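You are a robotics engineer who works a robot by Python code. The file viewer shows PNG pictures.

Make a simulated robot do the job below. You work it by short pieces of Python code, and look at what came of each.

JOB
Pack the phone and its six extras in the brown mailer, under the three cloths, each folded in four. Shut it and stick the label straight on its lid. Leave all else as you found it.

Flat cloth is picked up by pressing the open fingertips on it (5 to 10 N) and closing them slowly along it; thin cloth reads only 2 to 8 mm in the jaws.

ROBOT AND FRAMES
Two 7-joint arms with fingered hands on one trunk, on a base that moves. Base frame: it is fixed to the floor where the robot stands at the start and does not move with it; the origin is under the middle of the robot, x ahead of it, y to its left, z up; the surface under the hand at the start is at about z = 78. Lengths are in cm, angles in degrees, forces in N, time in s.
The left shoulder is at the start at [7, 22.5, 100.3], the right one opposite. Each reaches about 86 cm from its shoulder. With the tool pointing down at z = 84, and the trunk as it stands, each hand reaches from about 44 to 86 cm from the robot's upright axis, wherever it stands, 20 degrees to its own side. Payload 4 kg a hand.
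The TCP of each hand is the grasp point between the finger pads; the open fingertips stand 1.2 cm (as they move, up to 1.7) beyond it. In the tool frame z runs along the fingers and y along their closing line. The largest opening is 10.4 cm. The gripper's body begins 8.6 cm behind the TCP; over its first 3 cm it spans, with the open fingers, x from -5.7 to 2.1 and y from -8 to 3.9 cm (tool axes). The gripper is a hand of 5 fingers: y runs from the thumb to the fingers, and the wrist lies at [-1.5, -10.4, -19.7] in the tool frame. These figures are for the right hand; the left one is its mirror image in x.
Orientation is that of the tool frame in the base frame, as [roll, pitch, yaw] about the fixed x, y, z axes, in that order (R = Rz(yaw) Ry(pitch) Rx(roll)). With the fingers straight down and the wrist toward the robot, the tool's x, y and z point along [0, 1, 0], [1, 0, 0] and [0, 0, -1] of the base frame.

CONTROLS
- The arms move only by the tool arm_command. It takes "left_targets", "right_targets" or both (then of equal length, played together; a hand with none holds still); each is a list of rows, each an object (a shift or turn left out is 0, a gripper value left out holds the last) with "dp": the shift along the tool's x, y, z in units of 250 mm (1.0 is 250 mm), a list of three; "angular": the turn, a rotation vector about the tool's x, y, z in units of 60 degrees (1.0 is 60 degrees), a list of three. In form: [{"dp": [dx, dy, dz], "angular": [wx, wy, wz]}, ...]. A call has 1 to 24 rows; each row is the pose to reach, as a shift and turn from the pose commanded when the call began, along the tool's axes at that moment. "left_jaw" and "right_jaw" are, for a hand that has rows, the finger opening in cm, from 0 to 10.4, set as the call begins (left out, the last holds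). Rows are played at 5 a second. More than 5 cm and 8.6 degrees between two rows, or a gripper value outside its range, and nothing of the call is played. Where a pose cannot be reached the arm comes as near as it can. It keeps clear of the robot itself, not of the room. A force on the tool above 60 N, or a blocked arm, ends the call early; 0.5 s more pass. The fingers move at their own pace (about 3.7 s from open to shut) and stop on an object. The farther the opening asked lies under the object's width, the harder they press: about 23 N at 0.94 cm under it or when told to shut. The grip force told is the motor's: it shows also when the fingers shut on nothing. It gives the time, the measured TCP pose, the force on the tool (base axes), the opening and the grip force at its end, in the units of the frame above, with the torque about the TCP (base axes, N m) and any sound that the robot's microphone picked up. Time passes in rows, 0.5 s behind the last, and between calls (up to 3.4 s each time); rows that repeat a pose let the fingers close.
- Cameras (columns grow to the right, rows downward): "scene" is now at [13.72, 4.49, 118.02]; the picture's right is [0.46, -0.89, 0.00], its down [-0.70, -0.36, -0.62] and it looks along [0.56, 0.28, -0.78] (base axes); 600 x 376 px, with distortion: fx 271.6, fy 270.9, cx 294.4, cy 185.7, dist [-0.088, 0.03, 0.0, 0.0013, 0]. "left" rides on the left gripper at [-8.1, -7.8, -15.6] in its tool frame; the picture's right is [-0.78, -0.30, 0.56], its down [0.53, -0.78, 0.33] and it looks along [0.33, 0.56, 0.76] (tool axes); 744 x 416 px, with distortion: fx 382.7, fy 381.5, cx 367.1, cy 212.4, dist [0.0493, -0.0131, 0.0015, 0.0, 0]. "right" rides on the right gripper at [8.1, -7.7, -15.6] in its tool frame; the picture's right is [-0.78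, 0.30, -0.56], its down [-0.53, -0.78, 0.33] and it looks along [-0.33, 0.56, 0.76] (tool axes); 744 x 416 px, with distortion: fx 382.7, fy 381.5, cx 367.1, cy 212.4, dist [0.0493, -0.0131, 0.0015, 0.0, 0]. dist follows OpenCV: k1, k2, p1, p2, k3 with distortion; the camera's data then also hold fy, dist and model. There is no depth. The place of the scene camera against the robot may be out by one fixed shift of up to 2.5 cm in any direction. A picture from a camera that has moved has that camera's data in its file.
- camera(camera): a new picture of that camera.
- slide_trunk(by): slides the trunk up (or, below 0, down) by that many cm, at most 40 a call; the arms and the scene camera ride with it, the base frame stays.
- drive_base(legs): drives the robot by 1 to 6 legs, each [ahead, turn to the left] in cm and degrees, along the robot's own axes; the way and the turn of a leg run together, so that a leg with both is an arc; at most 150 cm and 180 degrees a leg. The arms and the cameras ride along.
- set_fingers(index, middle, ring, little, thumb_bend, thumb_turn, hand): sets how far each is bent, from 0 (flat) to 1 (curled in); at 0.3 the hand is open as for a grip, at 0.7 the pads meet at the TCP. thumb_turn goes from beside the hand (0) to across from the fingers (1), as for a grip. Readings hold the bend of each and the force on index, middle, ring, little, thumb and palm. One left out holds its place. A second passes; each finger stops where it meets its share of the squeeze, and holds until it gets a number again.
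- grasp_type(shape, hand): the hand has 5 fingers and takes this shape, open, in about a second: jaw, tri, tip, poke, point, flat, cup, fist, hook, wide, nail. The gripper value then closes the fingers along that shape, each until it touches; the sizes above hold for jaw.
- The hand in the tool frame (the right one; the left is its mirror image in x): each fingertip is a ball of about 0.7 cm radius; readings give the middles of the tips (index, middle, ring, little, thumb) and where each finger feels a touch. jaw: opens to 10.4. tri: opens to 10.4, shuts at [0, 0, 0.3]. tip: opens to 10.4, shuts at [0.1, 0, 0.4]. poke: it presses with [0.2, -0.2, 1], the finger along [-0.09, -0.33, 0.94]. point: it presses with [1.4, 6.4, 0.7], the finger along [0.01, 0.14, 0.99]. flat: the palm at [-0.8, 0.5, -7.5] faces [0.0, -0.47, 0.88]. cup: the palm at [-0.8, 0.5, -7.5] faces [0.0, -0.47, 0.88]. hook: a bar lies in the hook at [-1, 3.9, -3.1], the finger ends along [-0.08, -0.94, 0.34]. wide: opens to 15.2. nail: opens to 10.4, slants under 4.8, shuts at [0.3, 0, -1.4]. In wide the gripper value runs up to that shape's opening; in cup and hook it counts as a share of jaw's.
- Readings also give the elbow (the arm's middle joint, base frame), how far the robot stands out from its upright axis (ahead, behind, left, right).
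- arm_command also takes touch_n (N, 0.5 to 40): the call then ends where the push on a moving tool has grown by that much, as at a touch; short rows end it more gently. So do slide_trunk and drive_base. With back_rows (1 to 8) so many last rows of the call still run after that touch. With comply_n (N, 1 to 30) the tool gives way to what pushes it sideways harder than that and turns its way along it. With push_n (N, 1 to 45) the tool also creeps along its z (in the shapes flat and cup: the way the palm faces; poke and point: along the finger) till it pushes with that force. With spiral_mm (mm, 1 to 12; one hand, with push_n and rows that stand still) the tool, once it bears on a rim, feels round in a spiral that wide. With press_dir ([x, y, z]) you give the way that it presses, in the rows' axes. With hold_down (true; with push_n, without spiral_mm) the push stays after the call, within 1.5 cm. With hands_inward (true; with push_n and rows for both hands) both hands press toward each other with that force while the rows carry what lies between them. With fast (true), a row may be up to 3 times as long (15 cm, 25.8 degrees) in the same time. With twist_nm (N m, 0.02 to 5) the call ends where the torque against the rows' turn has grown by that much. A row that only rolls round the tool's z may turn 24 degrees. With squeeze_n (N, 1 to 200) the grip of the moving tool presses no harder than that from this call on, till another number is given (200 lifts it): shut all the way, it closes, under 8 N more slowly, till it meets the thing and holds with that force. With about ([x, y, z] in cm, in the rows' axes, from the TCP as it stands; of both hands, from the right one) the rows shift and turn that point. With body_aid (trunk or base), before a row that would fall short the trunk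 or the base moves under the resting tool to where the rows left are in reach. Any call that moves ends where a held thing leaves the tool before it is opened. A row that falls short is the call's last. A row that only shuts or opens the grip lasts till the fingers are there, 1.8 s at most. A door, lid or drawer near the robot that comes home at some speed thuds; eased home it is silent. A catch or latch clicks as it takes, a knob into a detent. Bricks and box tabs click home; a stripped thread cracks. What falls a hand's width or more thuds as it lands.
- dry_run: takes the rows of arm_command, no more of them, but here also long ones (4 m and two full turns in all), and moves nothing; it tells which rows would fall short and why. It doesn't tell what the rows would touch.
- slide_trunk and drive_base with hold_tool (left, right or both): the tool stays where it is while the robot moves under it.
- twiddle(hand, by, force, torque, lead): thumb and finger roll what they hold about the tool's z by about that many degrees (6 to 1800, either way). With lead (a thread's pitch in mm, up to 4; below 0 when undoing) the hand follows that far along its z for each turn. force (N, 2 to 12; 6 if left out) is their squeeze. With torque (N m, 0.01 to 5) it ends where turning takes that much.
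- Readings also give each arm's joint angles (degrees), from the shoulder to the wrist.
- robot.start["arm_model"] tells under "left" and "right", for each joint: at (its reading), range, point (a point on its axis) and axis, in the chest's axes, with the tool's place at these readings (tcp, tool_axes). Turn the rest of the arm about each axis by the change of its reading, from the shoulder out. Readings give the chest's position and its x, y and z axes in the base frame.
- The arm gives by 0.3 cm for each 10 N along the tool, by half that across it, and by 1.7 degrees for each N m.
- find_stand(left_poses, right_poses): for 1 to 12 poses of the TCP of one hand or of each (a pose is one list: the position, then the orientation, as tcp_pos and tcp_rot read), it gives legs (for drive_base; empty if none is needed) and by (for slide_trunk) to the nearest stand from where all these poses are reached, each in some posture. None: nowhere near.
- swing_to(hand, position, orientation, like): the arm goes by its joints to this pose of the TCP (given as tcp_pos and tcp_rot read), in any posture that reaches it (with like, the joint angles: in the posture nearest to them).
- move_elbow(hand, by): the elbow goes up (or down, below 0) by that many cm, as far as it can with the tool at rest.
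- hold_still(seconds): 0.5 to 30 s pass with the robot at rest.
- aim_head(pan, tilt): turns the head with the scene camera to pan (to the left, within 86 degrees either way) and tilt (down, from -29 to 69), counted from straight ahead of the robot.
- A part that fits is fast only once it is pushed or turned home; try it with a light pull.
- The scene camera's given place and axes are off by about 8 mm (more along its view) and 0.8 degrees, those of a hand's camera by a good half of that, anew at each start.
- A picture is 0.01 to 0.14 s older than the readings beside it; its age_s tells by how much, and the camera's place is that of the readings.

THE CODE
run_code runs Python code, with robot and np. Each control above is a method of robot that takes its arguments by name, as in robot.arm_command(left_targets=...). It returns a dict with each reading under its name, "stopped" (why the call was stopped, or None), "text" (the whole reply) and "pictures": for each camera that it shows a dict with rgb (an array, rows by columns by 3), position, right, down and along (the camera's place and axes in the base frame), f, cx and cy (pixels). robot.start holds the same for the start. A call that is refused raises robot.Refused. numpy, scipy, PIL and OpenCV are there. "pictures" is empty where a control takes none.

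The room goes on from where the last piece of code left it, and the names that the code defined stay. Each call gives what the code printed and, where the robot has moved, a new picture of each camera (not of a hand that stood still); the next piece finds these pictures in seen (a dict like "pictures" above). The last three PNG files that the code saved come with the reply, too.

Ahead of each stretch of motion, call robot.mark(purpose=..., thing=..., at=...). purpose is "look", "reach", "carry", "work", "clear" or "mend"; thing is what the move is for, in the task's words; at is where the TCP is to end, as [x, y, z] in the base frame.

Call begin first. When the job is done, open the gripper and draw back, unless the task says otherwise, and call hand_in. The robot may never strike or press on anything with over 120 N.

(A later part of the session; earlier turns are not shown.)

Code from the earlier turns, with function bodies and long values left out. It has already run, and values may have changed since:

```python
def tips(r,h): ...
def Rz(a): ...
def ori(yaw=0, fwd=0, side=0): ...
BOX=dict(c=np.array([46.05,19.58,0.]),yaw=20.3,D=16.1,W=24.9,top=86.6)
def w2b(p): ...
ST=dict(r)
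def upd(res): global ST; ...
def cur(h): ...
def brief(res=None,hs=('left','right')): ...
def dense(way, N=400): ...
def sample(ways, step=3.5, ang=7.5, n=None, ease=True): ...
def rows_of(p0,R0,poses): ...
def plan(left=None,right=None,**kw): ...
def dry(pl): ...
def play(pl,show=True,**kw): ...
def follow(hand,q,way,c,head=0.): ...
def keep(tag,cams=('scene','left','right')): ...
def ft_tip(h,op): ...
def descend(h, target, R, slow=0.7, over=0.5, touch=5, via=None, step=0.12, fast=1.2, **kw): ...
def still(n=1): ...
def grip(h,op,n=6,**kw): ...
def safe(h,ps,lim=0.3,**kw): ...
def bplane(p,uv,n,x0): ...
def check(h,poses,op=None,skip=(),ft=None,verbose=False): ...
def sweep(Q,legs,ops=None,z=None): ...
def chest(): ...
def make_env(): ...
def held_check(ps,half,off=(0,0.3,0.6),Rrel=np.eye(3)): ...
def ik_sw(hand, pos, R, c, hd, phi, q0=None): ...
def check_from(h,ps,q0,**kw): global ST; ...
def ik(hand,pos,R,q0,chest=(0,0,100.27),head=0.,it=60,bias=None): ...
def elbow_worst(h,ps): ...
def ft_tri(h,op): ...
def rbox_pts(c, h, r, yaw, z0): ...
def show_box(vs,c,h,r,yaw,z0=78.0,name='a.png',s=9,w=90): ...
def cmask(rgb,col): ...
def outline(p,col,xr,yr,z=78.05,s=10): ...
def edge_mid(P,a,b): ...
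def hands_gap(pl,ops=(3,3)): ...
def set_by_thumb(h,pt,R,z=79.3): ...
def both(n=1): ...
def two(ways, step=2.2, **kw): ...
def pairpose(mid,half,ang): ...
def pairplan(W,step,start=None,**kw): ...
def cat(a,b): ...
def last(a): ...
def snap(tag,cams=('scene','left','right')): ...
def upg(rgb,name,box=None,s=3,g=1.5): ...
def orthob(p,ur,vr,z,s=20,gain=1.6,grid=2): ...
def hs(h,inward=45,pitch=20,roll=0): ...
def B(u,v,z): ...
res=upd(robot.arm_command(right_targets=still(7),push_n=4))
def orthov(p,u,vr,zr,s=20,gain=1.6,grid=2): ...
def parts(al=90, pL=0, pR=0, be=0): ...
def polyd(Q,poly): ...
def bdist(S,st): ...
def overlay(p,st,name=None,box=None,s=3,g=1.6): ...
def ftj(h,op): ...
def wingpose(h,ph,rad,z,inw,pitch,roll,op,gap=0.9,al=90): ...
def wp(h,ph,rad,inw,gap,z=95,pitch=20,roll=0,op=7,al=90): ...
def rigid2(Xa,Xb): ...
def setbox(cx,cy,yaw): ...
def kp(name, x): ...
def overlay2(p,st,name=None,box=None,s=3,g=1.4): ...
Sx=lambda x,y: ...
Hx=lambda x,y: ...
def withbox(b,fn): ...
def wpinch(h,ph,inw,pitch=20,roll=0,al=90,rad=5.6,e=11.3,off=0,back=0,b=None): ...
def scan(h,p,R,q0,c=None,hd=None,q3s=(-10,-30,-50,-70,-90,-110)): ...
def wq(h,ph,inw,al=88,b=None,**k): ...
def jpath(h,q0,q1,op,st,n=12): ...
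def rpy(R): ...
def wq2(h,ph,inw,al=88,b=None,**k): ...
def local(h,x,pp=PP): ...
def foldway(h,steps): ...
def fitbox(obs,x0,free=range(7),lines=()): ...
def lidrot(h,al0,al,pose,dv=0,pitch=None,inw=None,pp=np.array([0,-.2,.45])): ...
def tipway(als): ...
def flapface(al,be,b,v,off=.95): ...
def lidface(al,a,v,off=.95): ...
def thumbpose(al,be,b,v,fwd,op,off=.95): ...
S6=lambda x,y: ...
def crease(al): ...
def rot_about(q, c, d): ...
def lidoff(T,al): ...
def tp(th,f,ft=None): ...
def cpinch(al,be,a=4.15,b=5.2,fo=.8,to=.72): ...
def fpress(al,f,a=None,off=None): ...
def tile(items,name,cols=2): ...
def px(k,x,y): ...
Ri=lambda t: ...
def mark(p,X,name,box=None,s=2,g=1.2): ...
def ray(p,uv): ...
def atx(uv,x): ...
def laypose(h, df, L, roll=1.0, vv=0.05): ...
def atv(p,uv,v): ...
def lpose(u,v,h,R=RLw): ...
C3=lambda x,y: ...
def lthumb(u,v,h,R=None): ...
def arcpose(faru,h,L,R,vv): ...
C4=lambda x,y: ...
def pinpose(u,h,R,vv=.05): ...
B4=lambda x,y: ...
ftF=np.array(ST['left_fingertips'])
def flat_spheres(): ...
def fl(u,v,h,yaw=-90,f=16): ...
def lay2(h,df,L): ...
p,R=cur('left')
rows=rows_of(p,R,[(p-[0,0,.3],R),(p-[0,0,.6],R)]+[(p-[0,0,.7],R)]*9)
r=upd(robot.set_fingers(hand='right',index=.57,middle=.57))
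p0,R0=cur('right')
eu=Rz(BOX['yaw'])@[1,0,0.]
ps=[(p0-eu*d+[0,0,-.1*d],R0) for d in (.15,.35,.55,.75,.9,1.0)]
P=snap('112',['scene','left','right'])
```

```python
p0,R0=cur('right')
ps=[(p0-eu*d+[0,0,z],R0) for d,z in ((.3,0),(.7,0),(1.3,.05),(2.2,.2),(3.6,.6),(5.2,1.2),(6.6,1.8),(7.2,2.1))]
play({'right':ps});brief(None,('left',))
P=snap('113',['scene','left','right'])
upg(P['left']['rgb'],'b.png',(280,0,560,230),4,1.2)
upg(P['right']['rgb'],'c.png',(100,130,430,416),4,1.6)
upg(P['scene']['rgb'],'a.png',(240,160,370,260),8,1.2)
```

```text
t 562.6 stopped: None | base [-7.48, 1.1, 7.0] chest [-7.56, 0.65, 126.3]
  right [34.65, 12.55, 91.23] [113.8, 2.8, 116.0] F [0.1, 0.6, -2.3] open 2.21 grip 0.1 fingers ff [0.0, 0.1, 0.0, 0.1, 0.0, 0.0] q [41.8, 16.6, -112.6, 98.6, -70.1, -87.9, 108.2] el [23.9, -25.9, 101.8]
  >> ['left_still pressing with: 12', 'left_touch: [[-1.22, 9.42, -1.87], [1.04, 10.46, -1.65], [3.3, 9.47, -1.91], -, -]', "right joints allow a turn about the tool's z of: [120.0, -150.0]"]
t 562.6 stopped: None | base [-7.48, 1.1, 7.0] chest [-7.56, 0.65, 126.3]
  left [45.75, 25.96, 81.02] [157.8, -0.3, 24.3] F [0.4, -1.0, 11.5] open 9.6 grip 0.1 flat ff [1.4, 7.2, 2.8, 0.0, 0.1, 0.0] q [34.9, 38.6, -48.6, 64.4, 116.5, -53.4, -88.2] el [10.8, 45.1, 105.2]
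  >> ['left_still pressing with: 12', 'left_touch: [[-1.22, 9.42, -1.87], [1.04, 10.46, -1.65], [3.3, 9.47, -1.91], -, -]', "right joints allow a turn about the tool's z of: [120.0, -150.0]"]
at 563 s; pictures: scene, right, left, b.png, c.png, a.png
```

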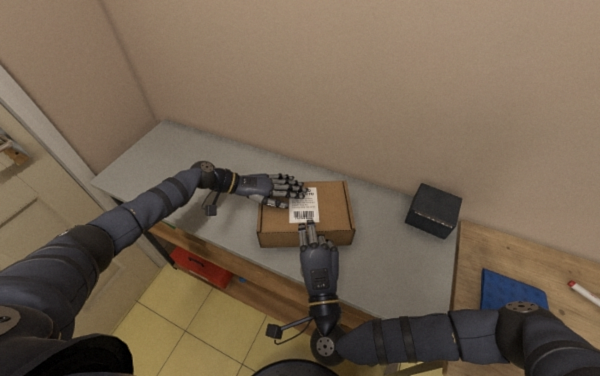

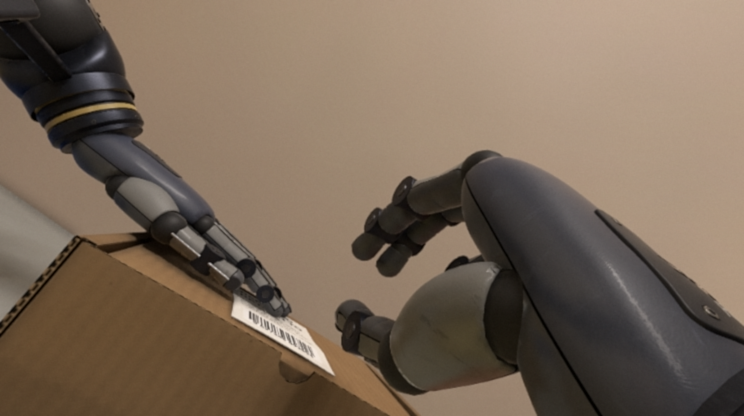

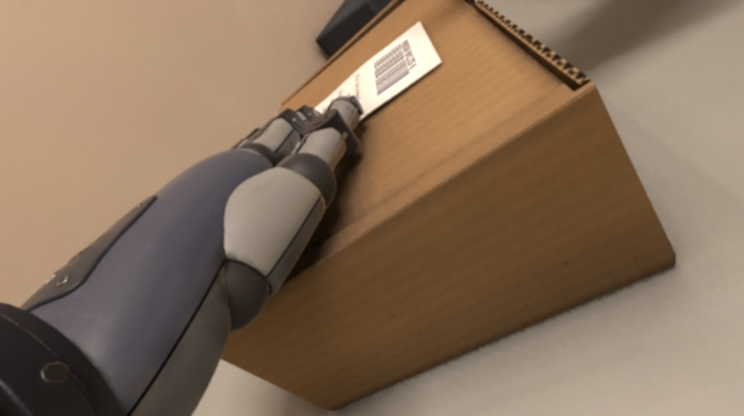

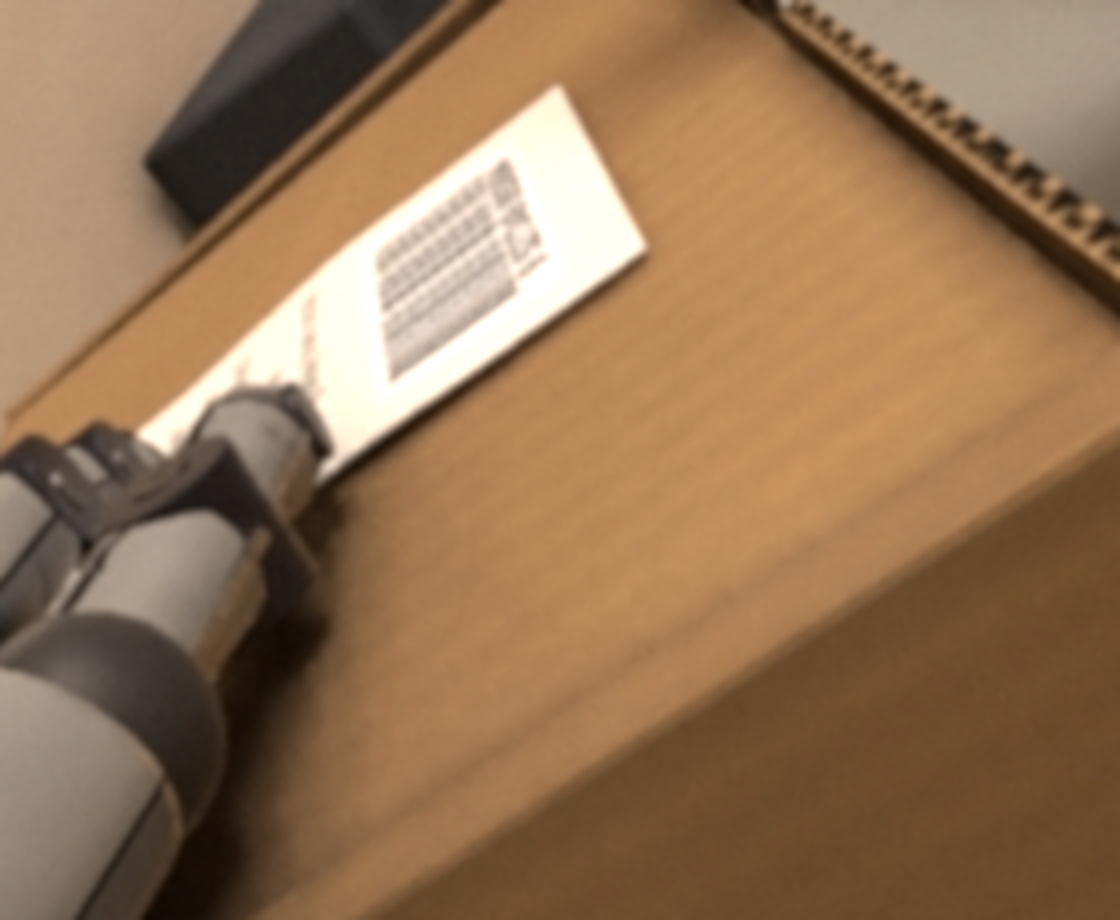

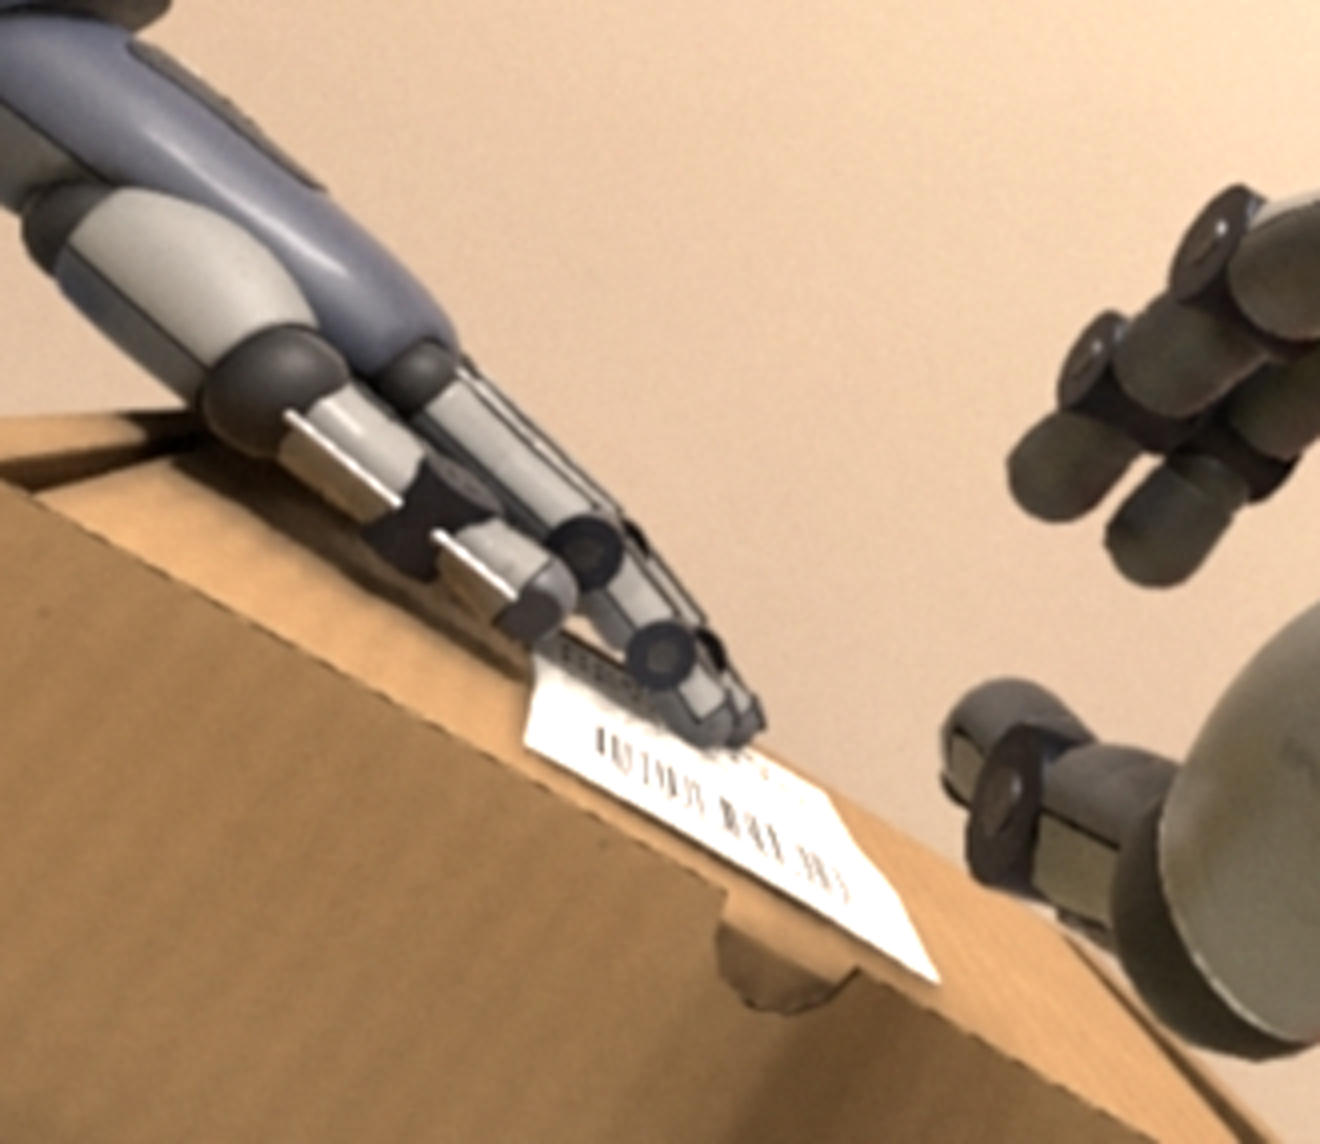

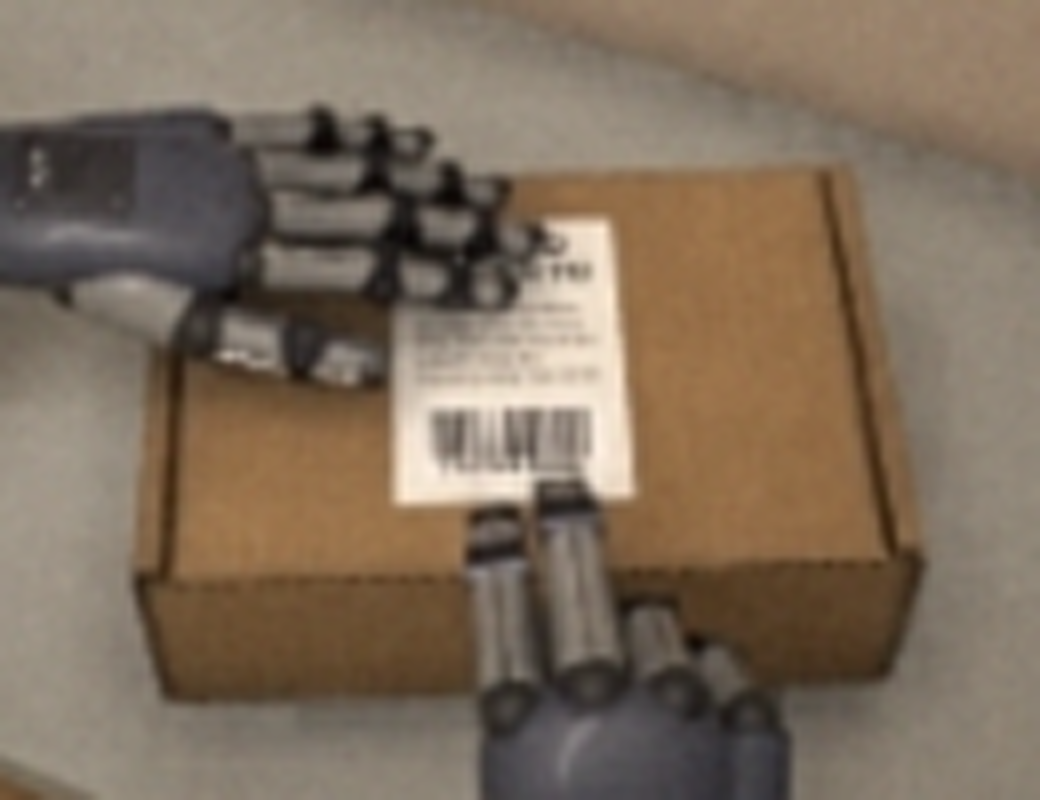

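```python
import inspect
print(BOX)
print(cur('left'))
print({k:v for k,v in ST.items() if k not in ('pictures','text')} if isinstance(ST,dict) else ST)
```

```text
{'c': array([45.93, 16.88,  0.  ]), 'yaw': 21.64859750487173, 'D': 16.2, 'W': 25.0, 'top': 86.4}
(array([45.75, 25.96, 81.02]), array([[ 0.91,  0.38,  0.16],
       [ 0.41, -0.84, -0.34],
       [ 0.01,  0.38, -0.93]]))
{'stopped': None, 't': 562.6, 'left_tcp_pos': [45.75, 25.96, 81.02], 'left_tcp_rot': [157.8, -0.3, 24.3], 'left_contact_force': [0.4, -1.0, 11.5], 'left_still pressing with': 12, 'left_torque': [-0.59, -0.73, 0.14], 'left_opening': 9.6, 'left_finger_force': 0.1, 'left_shape': 'flat', 'left_bend': [0.0, 0.0, 0.0, 0.01, 0.7, 0.0], 'left_finger forces': [1.4, 7.2, 2.8, 0.0, 0.1, 0.0], 'left_fingertips': [[-1.19, 9.58, -2.58], [1.12, 10.56, -2.01], [3.34, 9.85, -2.35], [5.51, 7.47, -3.63], [-4.08, 5.7, -4.73]], 'left_touch': [[-1.22, 9.42, -1.87], [1.04, 10.46, -1.65], [3.3, 9.47, -1.91], None, None], 'left_joint angles': [34.9, 38.6, -48.6, 64.4, 116.5, -53.4, -88.2], 'left_elbow': [10.8, 45.1, 105.2], 'right_tcp_pos': [34.65, 12.55, 91.23], 'right_tcp_rot': [113.8, 2.8, 116.0], 'right_contact_force': [0.1, 0.6, -2.3], 'right_torque': [0.31, -0.23, -0.22], 'right_opening': 2.21, 'right_finger_force': 0.1, 'right_shape': 'fingers', 'right_bend': [0.56, 0.56, 1.0, 1.0, 0.62, 1.0], 'right_finger forces': [0.0, 0.1, 0.0, 0.1, 0.0, 0.0], 'right_fingertips': [[0.62, 2.52, 0.34], [-1.03, 2.51, 0.39], [-2.5, -0.43, -6.53], [-3.65, -0.57, -7.06], [0.1, -1.1, 0.2]], 'right_joint angles': [41.8, 16.6, -112.6, 98.6, -70.1, -87.9, 108.2], 'right_elbow': [23.9, -25.9, 101.8], "right joints allow a turn about the tool's z of": [120.0, -150.0], 'trunk travel left (down, up)': [-75.8, 18.2], 'robot x, y, heading':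 [-7.48, 1.1, 7.0], 'stands out': [64.0, 27.0, 50.0, 37.0], 'chest position': [-7.56, 0.65, 126.3], 'chest axes': [[0.9928, 0.12, 0.0013], [-0.12, 0.9928, 0.0002], [-0.0013, -0.0004, 1.0]], 'head pan, tilt': [14.0, 50.1]}
at 563 s; pictures: none, as the robot has not moved
```

```python
P=snap('114')
upg(P['scene']['rgb'],'s114.png',None,2,1.3)
upg(P['right']['rgb'],'r114.png',None,2,1.3)
upg(P['left']['rgb'],'l114.png',None,2,1.3)
print(w2b(tips(ST,'left')).round(2)); print(w2b(tips(ST,'right')).round(2))
print(ftF)
```

```text
[[ 2.33  0.57 87.02]
 [ 4.69 -0.45 86.88]
 [ 6.87  0.44 86.93]
 [ 8.91  3.22 87.23]
 [-0.76  4.83 87.53]]
[[-10.81   0.96  93.37]
 [-10.64  -0.68  93.42]
 [-18.03  -2.71  93.59]
 [-18.48  -3.89  93.73]
 [-12.34   0.17  90.14]]
[[-1.05  9.34 -2.04]
 [ 1.08 10.   -1.25]
 [ 3.3   9.41 -1.95]
 [ 5.45  7.3  -3.22]
 [-4.57  5.29 -4.56]]
at 563 s; pictures: s114.png, r114.png, l114.png
```

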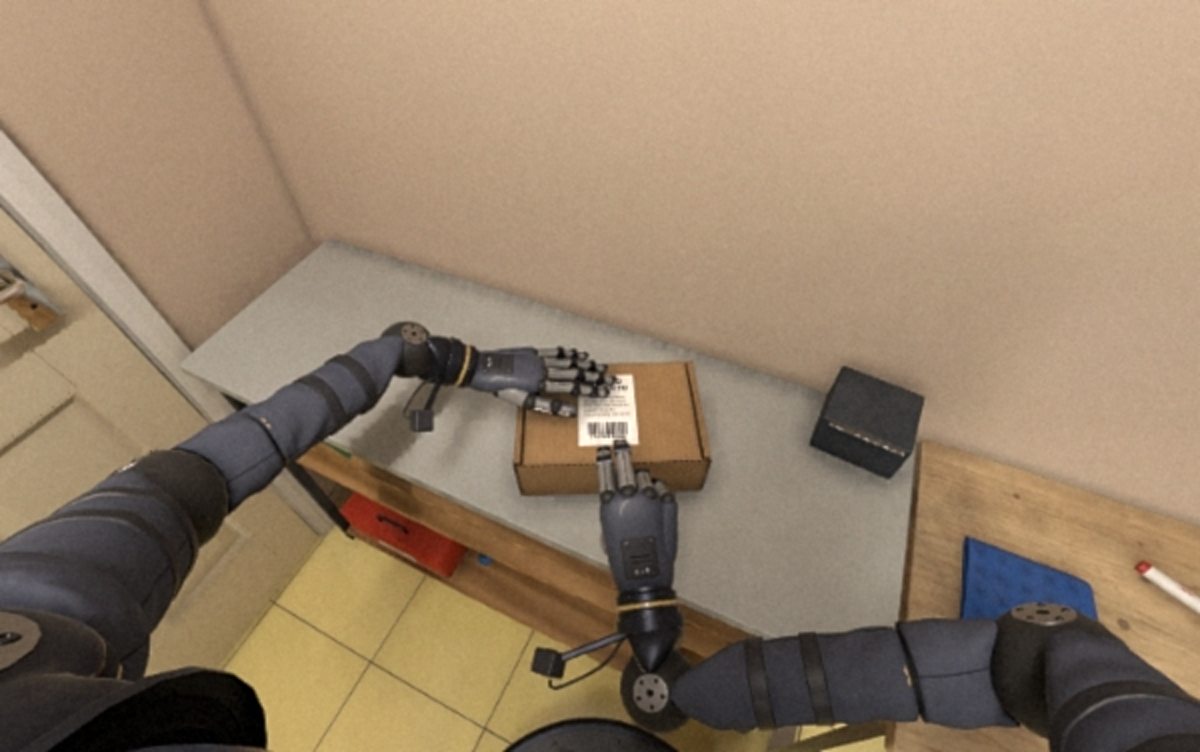

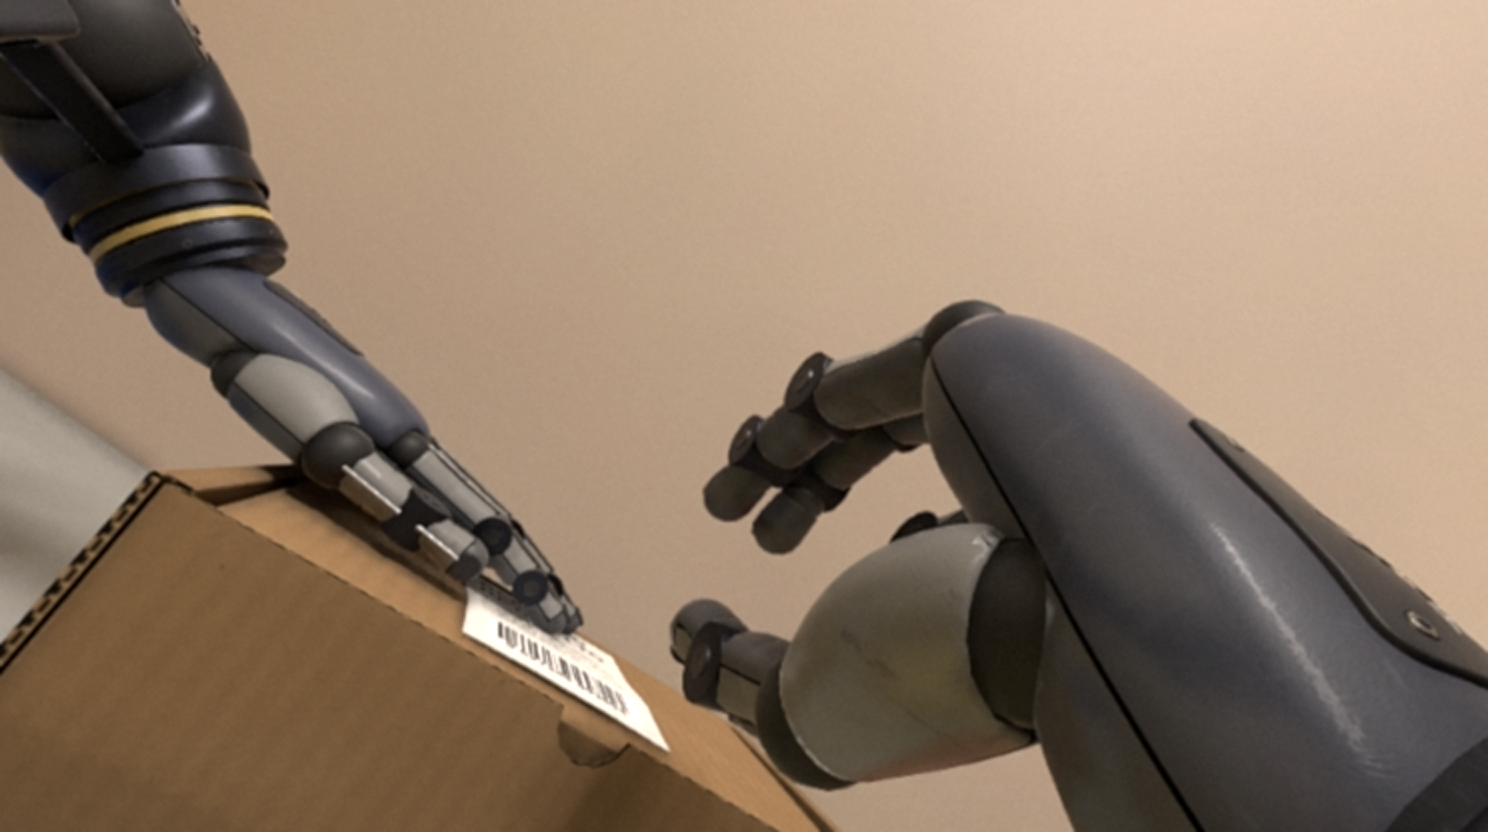

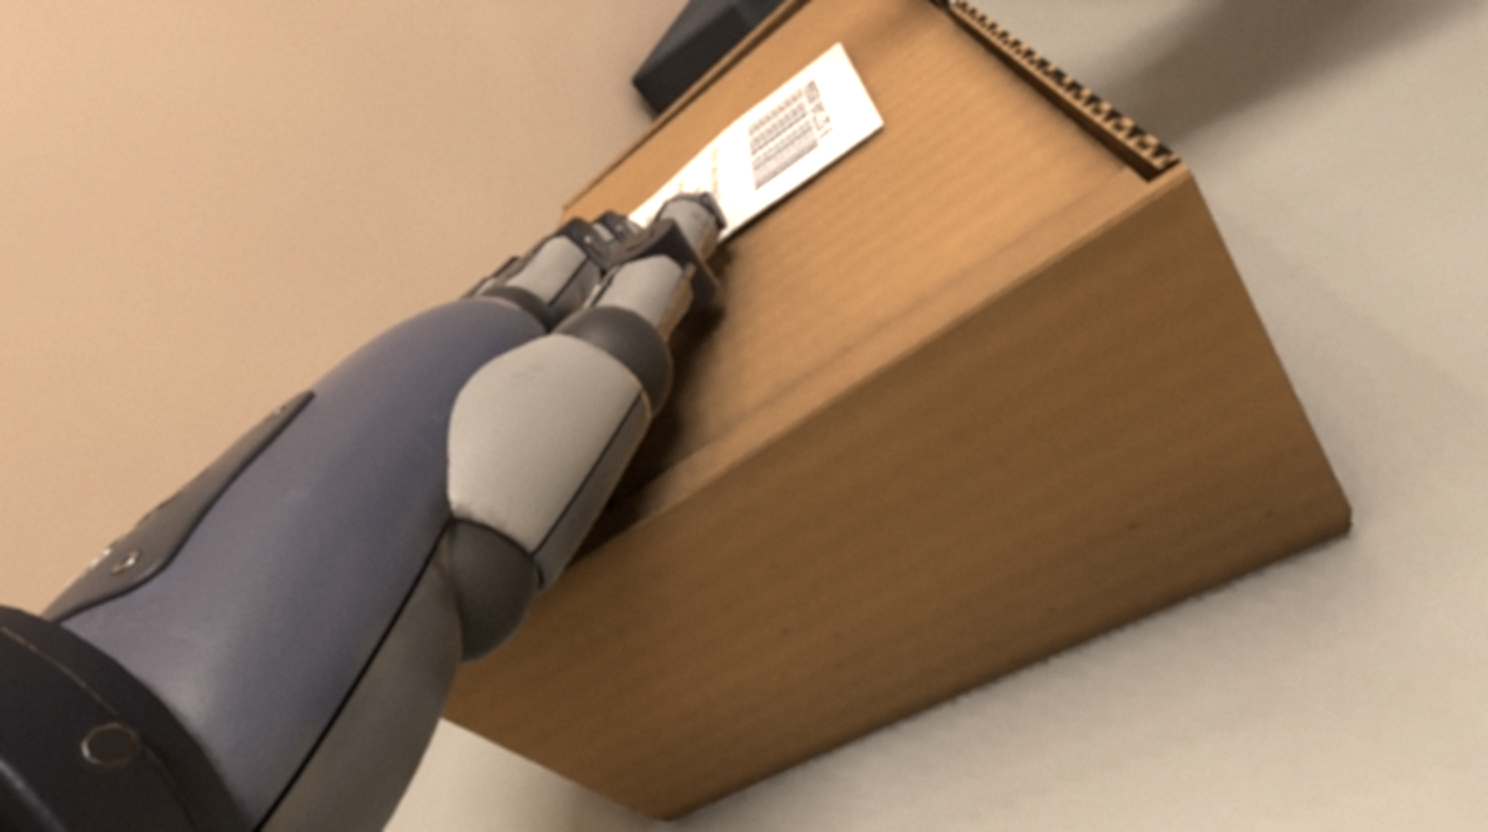

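```python
p0,R0=cur('left')
pM,RM=fl(0.3,0.2,-0.05,yaw=-87,f=15)
pMu,_=fl(0.3,0.2,0.9,yaw=-87,f=15)
pN,RN=fl(-3.5,0.2,-0.05,yaw=-87,f=15)
pNu,_=fl(-3.5,0.2,0.9,yaw=-87,f=15)
for p,R in ((pM,RM),(pN,RN)):
    print(p.round(2), w2b(p+ftF@R.T).round(2).tolist())
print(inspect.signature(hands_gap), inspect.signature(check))
pl=plan(left=[(p0+[0,0,2.1],R0),(pMu+[0,0,.3],RM),(pM,RM),(pNu,RN),(pN,RN)],step=1.5,ang=4)
d=dry(pl)
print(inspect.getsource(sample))
```

```text
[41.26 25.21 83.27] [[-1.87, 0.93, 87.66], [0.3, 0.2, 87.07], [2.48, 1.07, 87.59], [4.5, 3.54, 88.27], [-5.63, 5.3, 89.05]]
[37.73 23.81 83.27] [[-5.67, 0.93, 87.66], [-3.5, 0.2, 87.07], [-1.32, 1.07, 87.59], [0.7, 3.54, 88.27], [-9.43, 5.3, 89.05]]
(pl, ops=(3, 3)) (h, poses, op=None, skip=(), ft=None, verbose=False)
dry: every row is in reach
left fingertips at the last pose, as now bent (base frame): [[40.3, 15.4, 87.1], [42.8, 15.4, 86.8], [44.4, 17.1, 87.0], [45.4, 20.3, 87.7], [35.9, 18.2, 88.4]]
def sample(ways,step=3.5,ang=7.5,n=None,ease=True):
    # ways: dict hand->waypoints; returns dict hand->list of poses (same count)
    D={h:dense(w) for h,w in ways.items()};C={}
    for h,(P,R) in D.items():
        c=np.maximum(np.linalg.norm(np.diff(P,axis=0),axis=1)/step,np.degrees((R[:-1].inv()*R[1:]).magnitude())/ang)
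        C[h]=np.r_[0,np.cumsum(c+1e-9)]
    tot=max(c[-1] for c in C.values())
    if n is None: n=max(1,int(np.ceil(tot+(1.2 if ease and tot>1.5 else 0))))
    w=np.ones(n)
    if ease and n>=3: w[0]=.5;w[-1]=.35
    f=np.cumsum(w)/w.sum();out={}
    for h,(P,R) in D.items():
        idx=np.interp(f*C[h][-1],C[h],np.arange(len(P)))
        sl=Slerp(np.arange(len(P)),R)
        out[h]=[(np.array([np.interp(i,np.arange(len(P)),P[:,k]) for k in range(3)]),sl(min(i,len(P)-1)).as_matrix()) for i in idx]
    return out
at 563 s; pictures: scene
```

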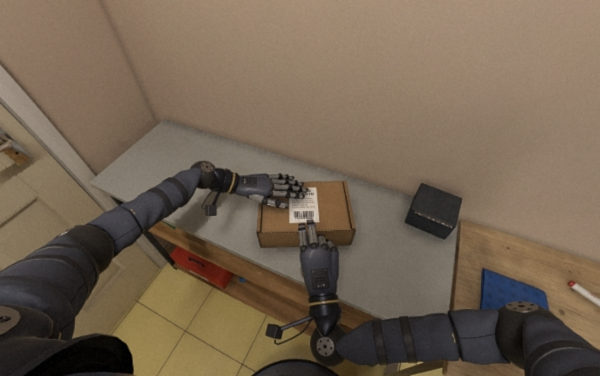

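```python
r=robot.camera(camera='scene')
print('t',r['t'],r['left_tcp_pos'],r['left_tcp_rot'],r['left_contact_force'],r.get('left_still pressing with'),r['right_tcp_pos'])
assert np.linalg.norm(np.array(r['left_tcp_pos'])-np.array([45.75,25.96,81.02]))<0.3
upd(r)
p0,R0=cur('left')
robot.mark(purpose='work',thing='label',at=p0.round(1).tolist())
res=upd(robot.arm_command(left_targets=still(6),push_n=17,press_dir=(R0.T@[0,0,-1.]).tolist(),hold_down=True))
brief(res,('left',)); print(w2b(tips(ST,'left')).round(2).tolist())
```

```text
Traceback (most recent call last):
  File "code246", line 2, in <module>
    print('t',r['t'],r['left_tcp_pos'],r['left_tcp_rot'],r['left_contact_force'],r.get('left_still pressing with'),r['right_tcp_pos'])
              ~^^^^^
KeyError: 't'
at 563 s; pictures: none, as the robot has not moved
```

```python
print(ST['t'],ST['left_tcp_pos'])
p0,R0=cur('left')
robot.mark(purpose='work',thing='label',at=p0.round(1).tolist())
res=upd(robot.arm_command(left_targets=still(6),push_n=17,press_dir=(R0.T@[0,0,-1.]).tolist(),hold_down=True))
brief(res,('left',)); print(w2b(tips(ST,'left')).round(2).tolist())
```

```text
562.6 [45.75, 25.96, 81.02]
t 564.3 stopped: None | base [-7.48, 1.1, 7.0] chest [-7.61, 0.64, 126.31]
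  left [45.79, 25.95, 80.83] [157.2, -0.5, 24.3] F [0.3, -1.2, 16.7] open 0.0 grip 0.1 flat ff [2.8, 9.3, 3.7, 0.1, 0.0, 0.1] q [34.6, 38.1, -48.0, 63.5, 117.1, -53.8, -89.6] el [10.8, 44.9, 104.9]
  >> ['left_mean force: [0.28, -1.47, 15.15]', 'left_still pressing with: 17', 'left_touch: [[-1.18, 9.51, -1.99], [1.2, 10.55, -1.62], [3.32, 9.66, -2.02], -, -]', 'right_mean force: [0.09, 0.7, -2.36]', "left joints allow a turn about the tool's z of: [100.0, -30.0]"]
[[2.27, 0.44, 86.86], [4.64, -0.56, 86.88], [6.9, 0.55, 86.92], [8.92, 3.26, 87.12], [-0.76, 4.88, 87.36]]
at 564 s; pictures: scene, left
```

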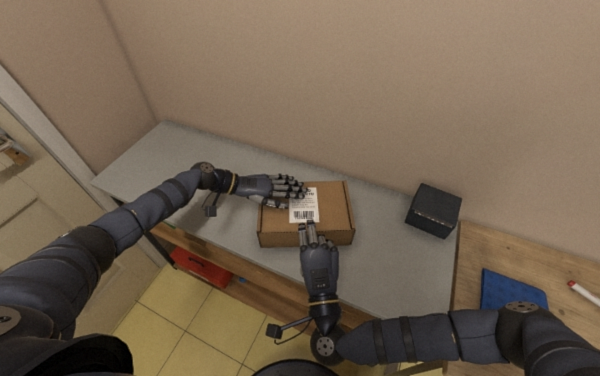

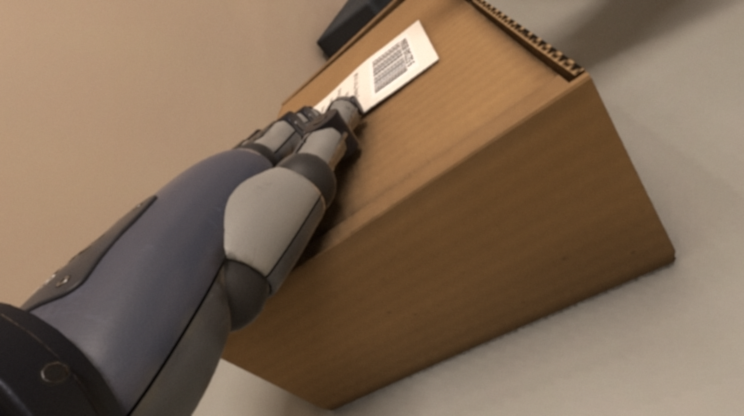

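```python
p0,R0=cur('left')
Rc=ori(BOX['yaw']-87,20); pc=p0+[0,0,-0.45]
pMh,RM=fl(0.3,0.3,0.35,yaw=-87,f=15)
pMu,_=fl(1.0,0.3,1.1,yaw=-87,f=15)
poses=sample({'left':[(pc,Rc),(pc+[0,0,2.9],Rc),(pMu,RM),(pMh,RM)]},step=1.6,ang=4)['left']
print(len(poses),[w2b(p+R@ftF[1]).round(2).tolist() for p,R in poses])
robot.mark(purpose='work',thing='label',at=pM.round(1).tolist())
res=upd(robot.arm_command(left_targets=rows_of(pc,Rc,poses)))
brief(res,('left',)); T=w2b(tips(ST,'left')); print(T.round(2).tolist())
P=snap('115',('left','right'))
upg(P['right']['rgb'],'r115.png',(180,250,400,416),5,1.2)
```

```text
7 [[4.77, -0.41, 85.67], [4.77, -0.41, 87.07], [4.38, -0.34, 88.18], [3.12, -0.11, 88.28], [1.8, 0.15, 88.25], [0.57, 0.32, 87.88], [0.3, 0.3, 87.47]]
t 566.0 stopped: None | base [-7.49, 1.1, 7.0] chest [-7.4, 0.71, 126.3]
  left [41.01, 25.57, 83.05] [165.3, 0.1, 24.4] F [1.0, -0.4, 0.5] open 0.0 grip 0.0 flat ff [0.1, 0.0, 0.1, 0.0, 0.0, 0.1] q [33.2, 48.4, -53.2, 84.0, 106.1, -47.0, -70.1] el [7.6, 49.0, 107.6]
  >> ["left joints allow a turn about the tool's z of: [130.0, -20.0]"]
[[-2.1, 1.2, 87.93], [0.28, 0.28, 87.54], [2.33, 1.2, 87.89], [4.45, 3.86, 88.45], [-5.22, 5.39, 89.08]]
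Traceback (most recent call last):
  File "code248", line 10, in <module>
    P=snap('115',('left','right'))
  File "code98", line 11, in snap
    r=robot.camera(camera=c); VIEWS[c[0].upper()+tag]=(c,dict(r['pictures'][c])); out[c]=corr(c,r['pictures'][c])
                                                                                         ~~~~^^^^^^^^^^^^^^^^^^^^
  File "code5", line 23, in corr
    q=dict(p); R=Rc(p); c=cal[cam]
                 ~~^^^
TypeError: 'numpy.ndarray' object is not callable
at 566 s; pictures: scene, left
```

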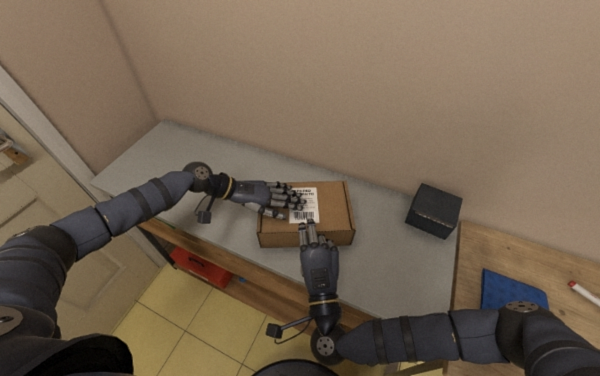

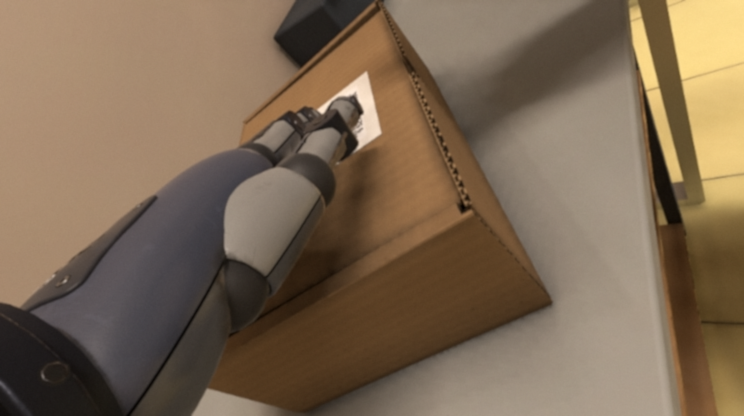

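```python
def Rc(p): return np.array([p['right'],p['down'],p['along']],float)
p1,R1=cur('left')
rows=rows_of(p1,R1,[(p1+[0,0,-0.5],R1)]*11)
res=upd(robot.arm_command(left_targets=rows,push_n=17,press_dir=(R1.T@[0,0,-1.]).tolist(),hold_down=True))
brief(res,('left',)); T=w2b(tips(ST,'left')); print(T.round(2).tolist())
P=snap('115',('left','right'))
upg(P['right']['rgb'],'r115.png',(180,250,400,416),5,1.1)
upg(P['left']['rgb'],'l115.png',(230,0,500,220),4,1.1)
```

```text
t 568.7 stopped: None | base [-7.49, 1.1, 7.0] chest [-7.64, 0.65, 126.31]
  left [41.31, 25.35, 81.32] [162.0, -0.8, 24.4] F [-2.5, -0.6, 17.5] open 9.6 grip 0.1 flat ff [3.2, 8.6, 5.4, 0.0, 0.1, 0.0] q [30.1, 45.7, -50.3, 79.4, 110.1, -46.9, -78.4] el [7.3, 47.8, 106.1]
  >> ['left_mean force: [-1.78, 0.81, 11.82]', 'left_still pressing with: 17', 'left_touch: [[-1.21, 9.54, -2.13], [1.07, 10.71, -1.7], [3.24, 9.7, -2.11], -, -]', 'right_mean force: [-0.17, 1.02, -2.73]', "left joints allow a turn about the tool's z of: [130.0, -20.0]"]
[[-2.1, 1.28, 86.79], [0.17, 0.09, 86.69], [2.55, 1.06, 86.78], [4.52, 3.8, 87.22], [-5.14, 5.43, 87.52]]
at 569 s; pictures: scene, left, r115.png, l115.png
```

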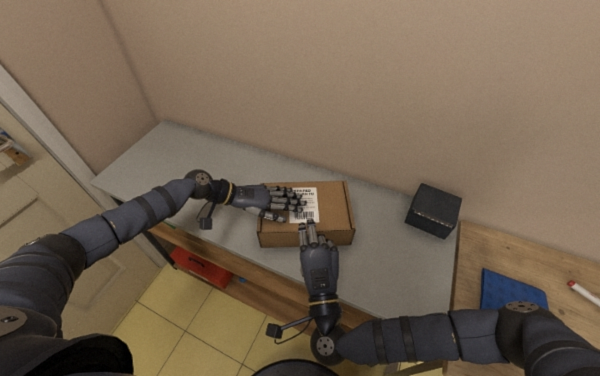

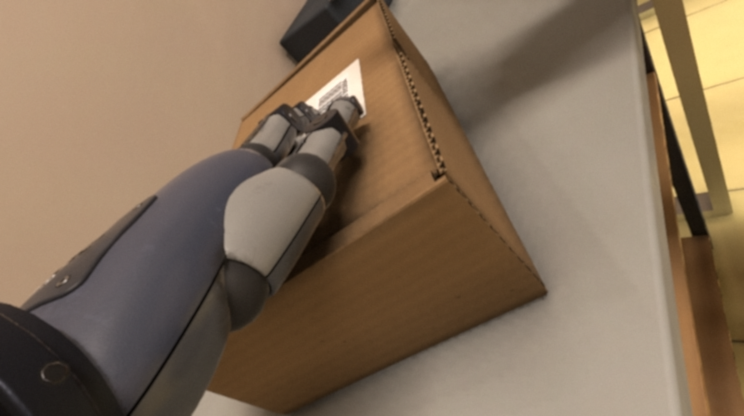

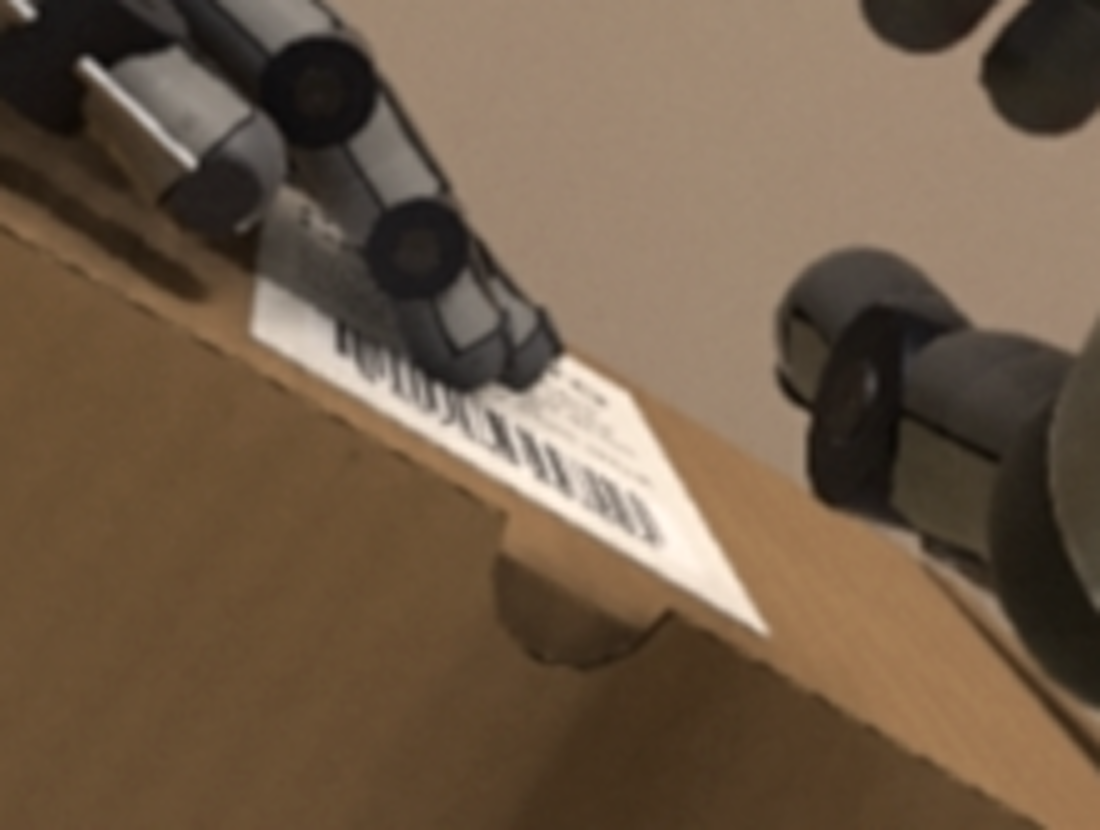

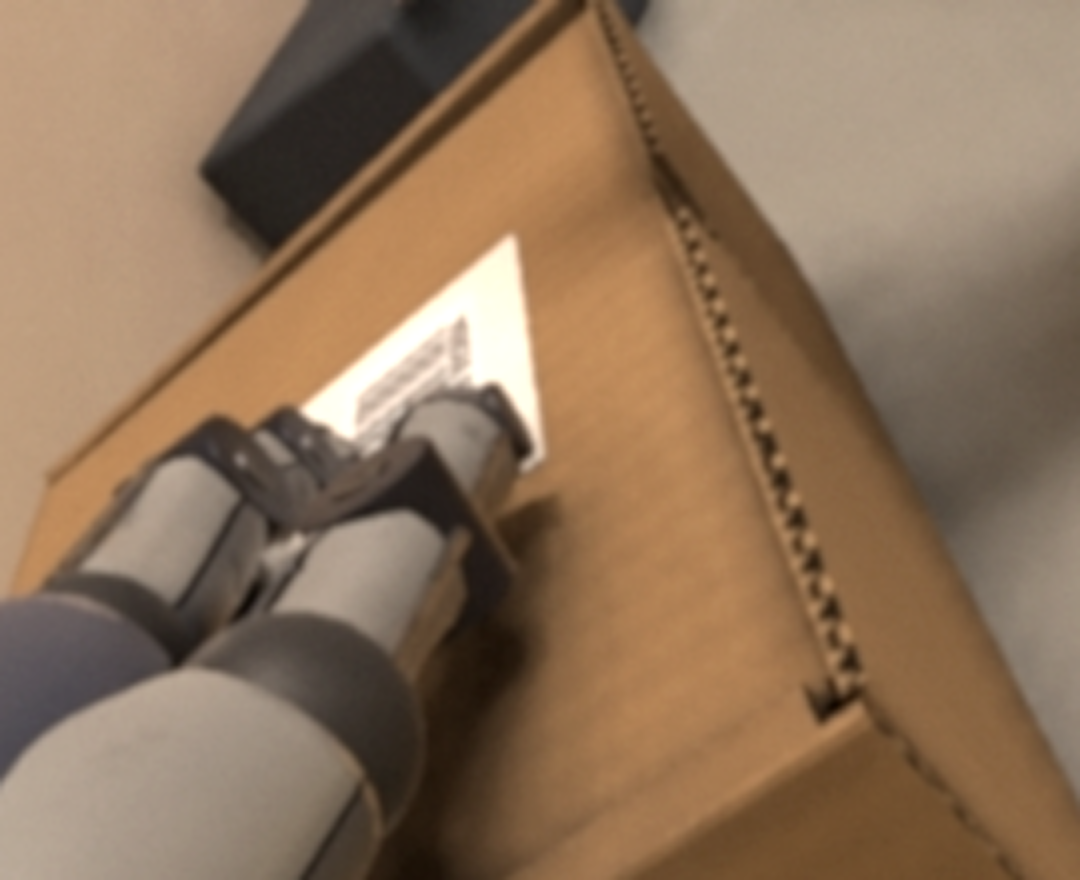

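```python
p0,R0=cur('left')
Rk=R1.copy(); pk=p0+[0,0,-0.45]
pNh,RN=fl(-3.3,0.2,0.15,yaw=-87,f=15)
pNu,_=fl(-2.7,0.2,0.9,yaw=-87,f=15)
poses=sample({'left':[(pk,Rk),(pk+[0,0,3.0],Rk),(pNu,RN),(pNh,RN)]},step=1.6,ang=4)['left']
print(len(poses),[w2b(p+R@ftF[1]).round(2).tolist() for p,R in poses])
robot.mark(purpose='work',thing='label',at=pNh.round(1).tolist())
res=upd(robot.arm_command(left_targets=rows_of(pk,Rk,poses)))
brief(res,('left',)); T=w2b(tips(ST,'left')); print(T.round(2).tolist())
if not res['stopped'] and abs(T[1,0]+3.3)<0.6 and 86.8<T[1,2]<87.8:
    p2,R2=cur('left')
    rows=rows_of(p2,R2,[(p2+[0,0,-(T[1,2]-86.9)],R2)]*11)
    res=upd(robot.arm_command(left_targets=rows,push_n=17,press_dir=(R2.T@[0,0,-1.]).tolist(),hold_down=True))
    brief(res,('left',)); T=w2b(tips(ST,'left')); print(T.round(2).tolist())
P=snap('116',('left','right'))
upg(P['right']['rgb'],'r116.png',(180,250,400,416),5,1.1)
upg(P['left']['rgb'],'l116.png',(230,0,500,220),4,1.1)
```

```text
6 [[0.37, 0.29, 85.35], [0.37, 0.29, 86.83], [-0.26, 0.27, 87.82], [-1.71, 0.22, 87.97], [-3.05, 0.2, 87.72], [-3.3, 0.2, 87.27]]
t 570.4 stopped: None | base [-7.49, 1.1, 7.0] chest [-7.39, 0.72, 126.3]
  left [37.63, 24.1, 82.73] [164.7, 0.0, 24.5] F [0.2, 0.1, 1.3] open 0.0 grip 0.0 flat ff [0.0, 0.0, 0.0, 0.0, 0.1, 0.0] q [28.0, 51.6, -52.5, 92.0, 103.7, -42.6, -67.3] el [5.0, 49.9, 107.7]
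  >> ["left joints allow a turn about the tool's z of: [150.0, -20.0]"]
[[-5.78, 1.14, 87.56], [-3.63, 0.26, 87.08], [-1.33, 1.08, 87.52], [0.75, 3.74, 88.26], [-8.91, 5.33, 88.8]]
t 573.1 stopped: None | base [-7.48, 1.1, 7.0] chest [-7.63, 0.68, 126.31]
  left [37.82, 23.9, 81.17] [161.7, -0.9, 24.9] F [-2.3, 2.0, 16.5] open 0.0 grip 0.1 flat ff [3.8, 7.8, 4.9, 0.1, 0.1, 0.1] q [24.7, 49.3, -49.9, 88.3, 107.9, -41.8, -75.1] el [4.5, 49.0, 106.2]
  >> ['left_mean force: [-2.0, 1.65, 10.93]', 'left_still pressing with: 17', 'left_touch: [[-1.09, 9.47, -2.07], [1.12, 10.58, -1.69], [3.32, 9.68, -2.14], -, -]', 'right_mean force: [-0.12, 1.0, -3.86]', "left joints allow a turn about the tool's z of: [140.0, -20.0]"]
[[-5.86, 1.1, 86.47], [-3.52, 0.04, 86.66], [-1.24, 1.07, 86.71], [0.78, 3.82, 87.11], [-8.9, 5.36, 87.39]]
at 573 s; pictures: scene, left, r116.png, l116.png
```

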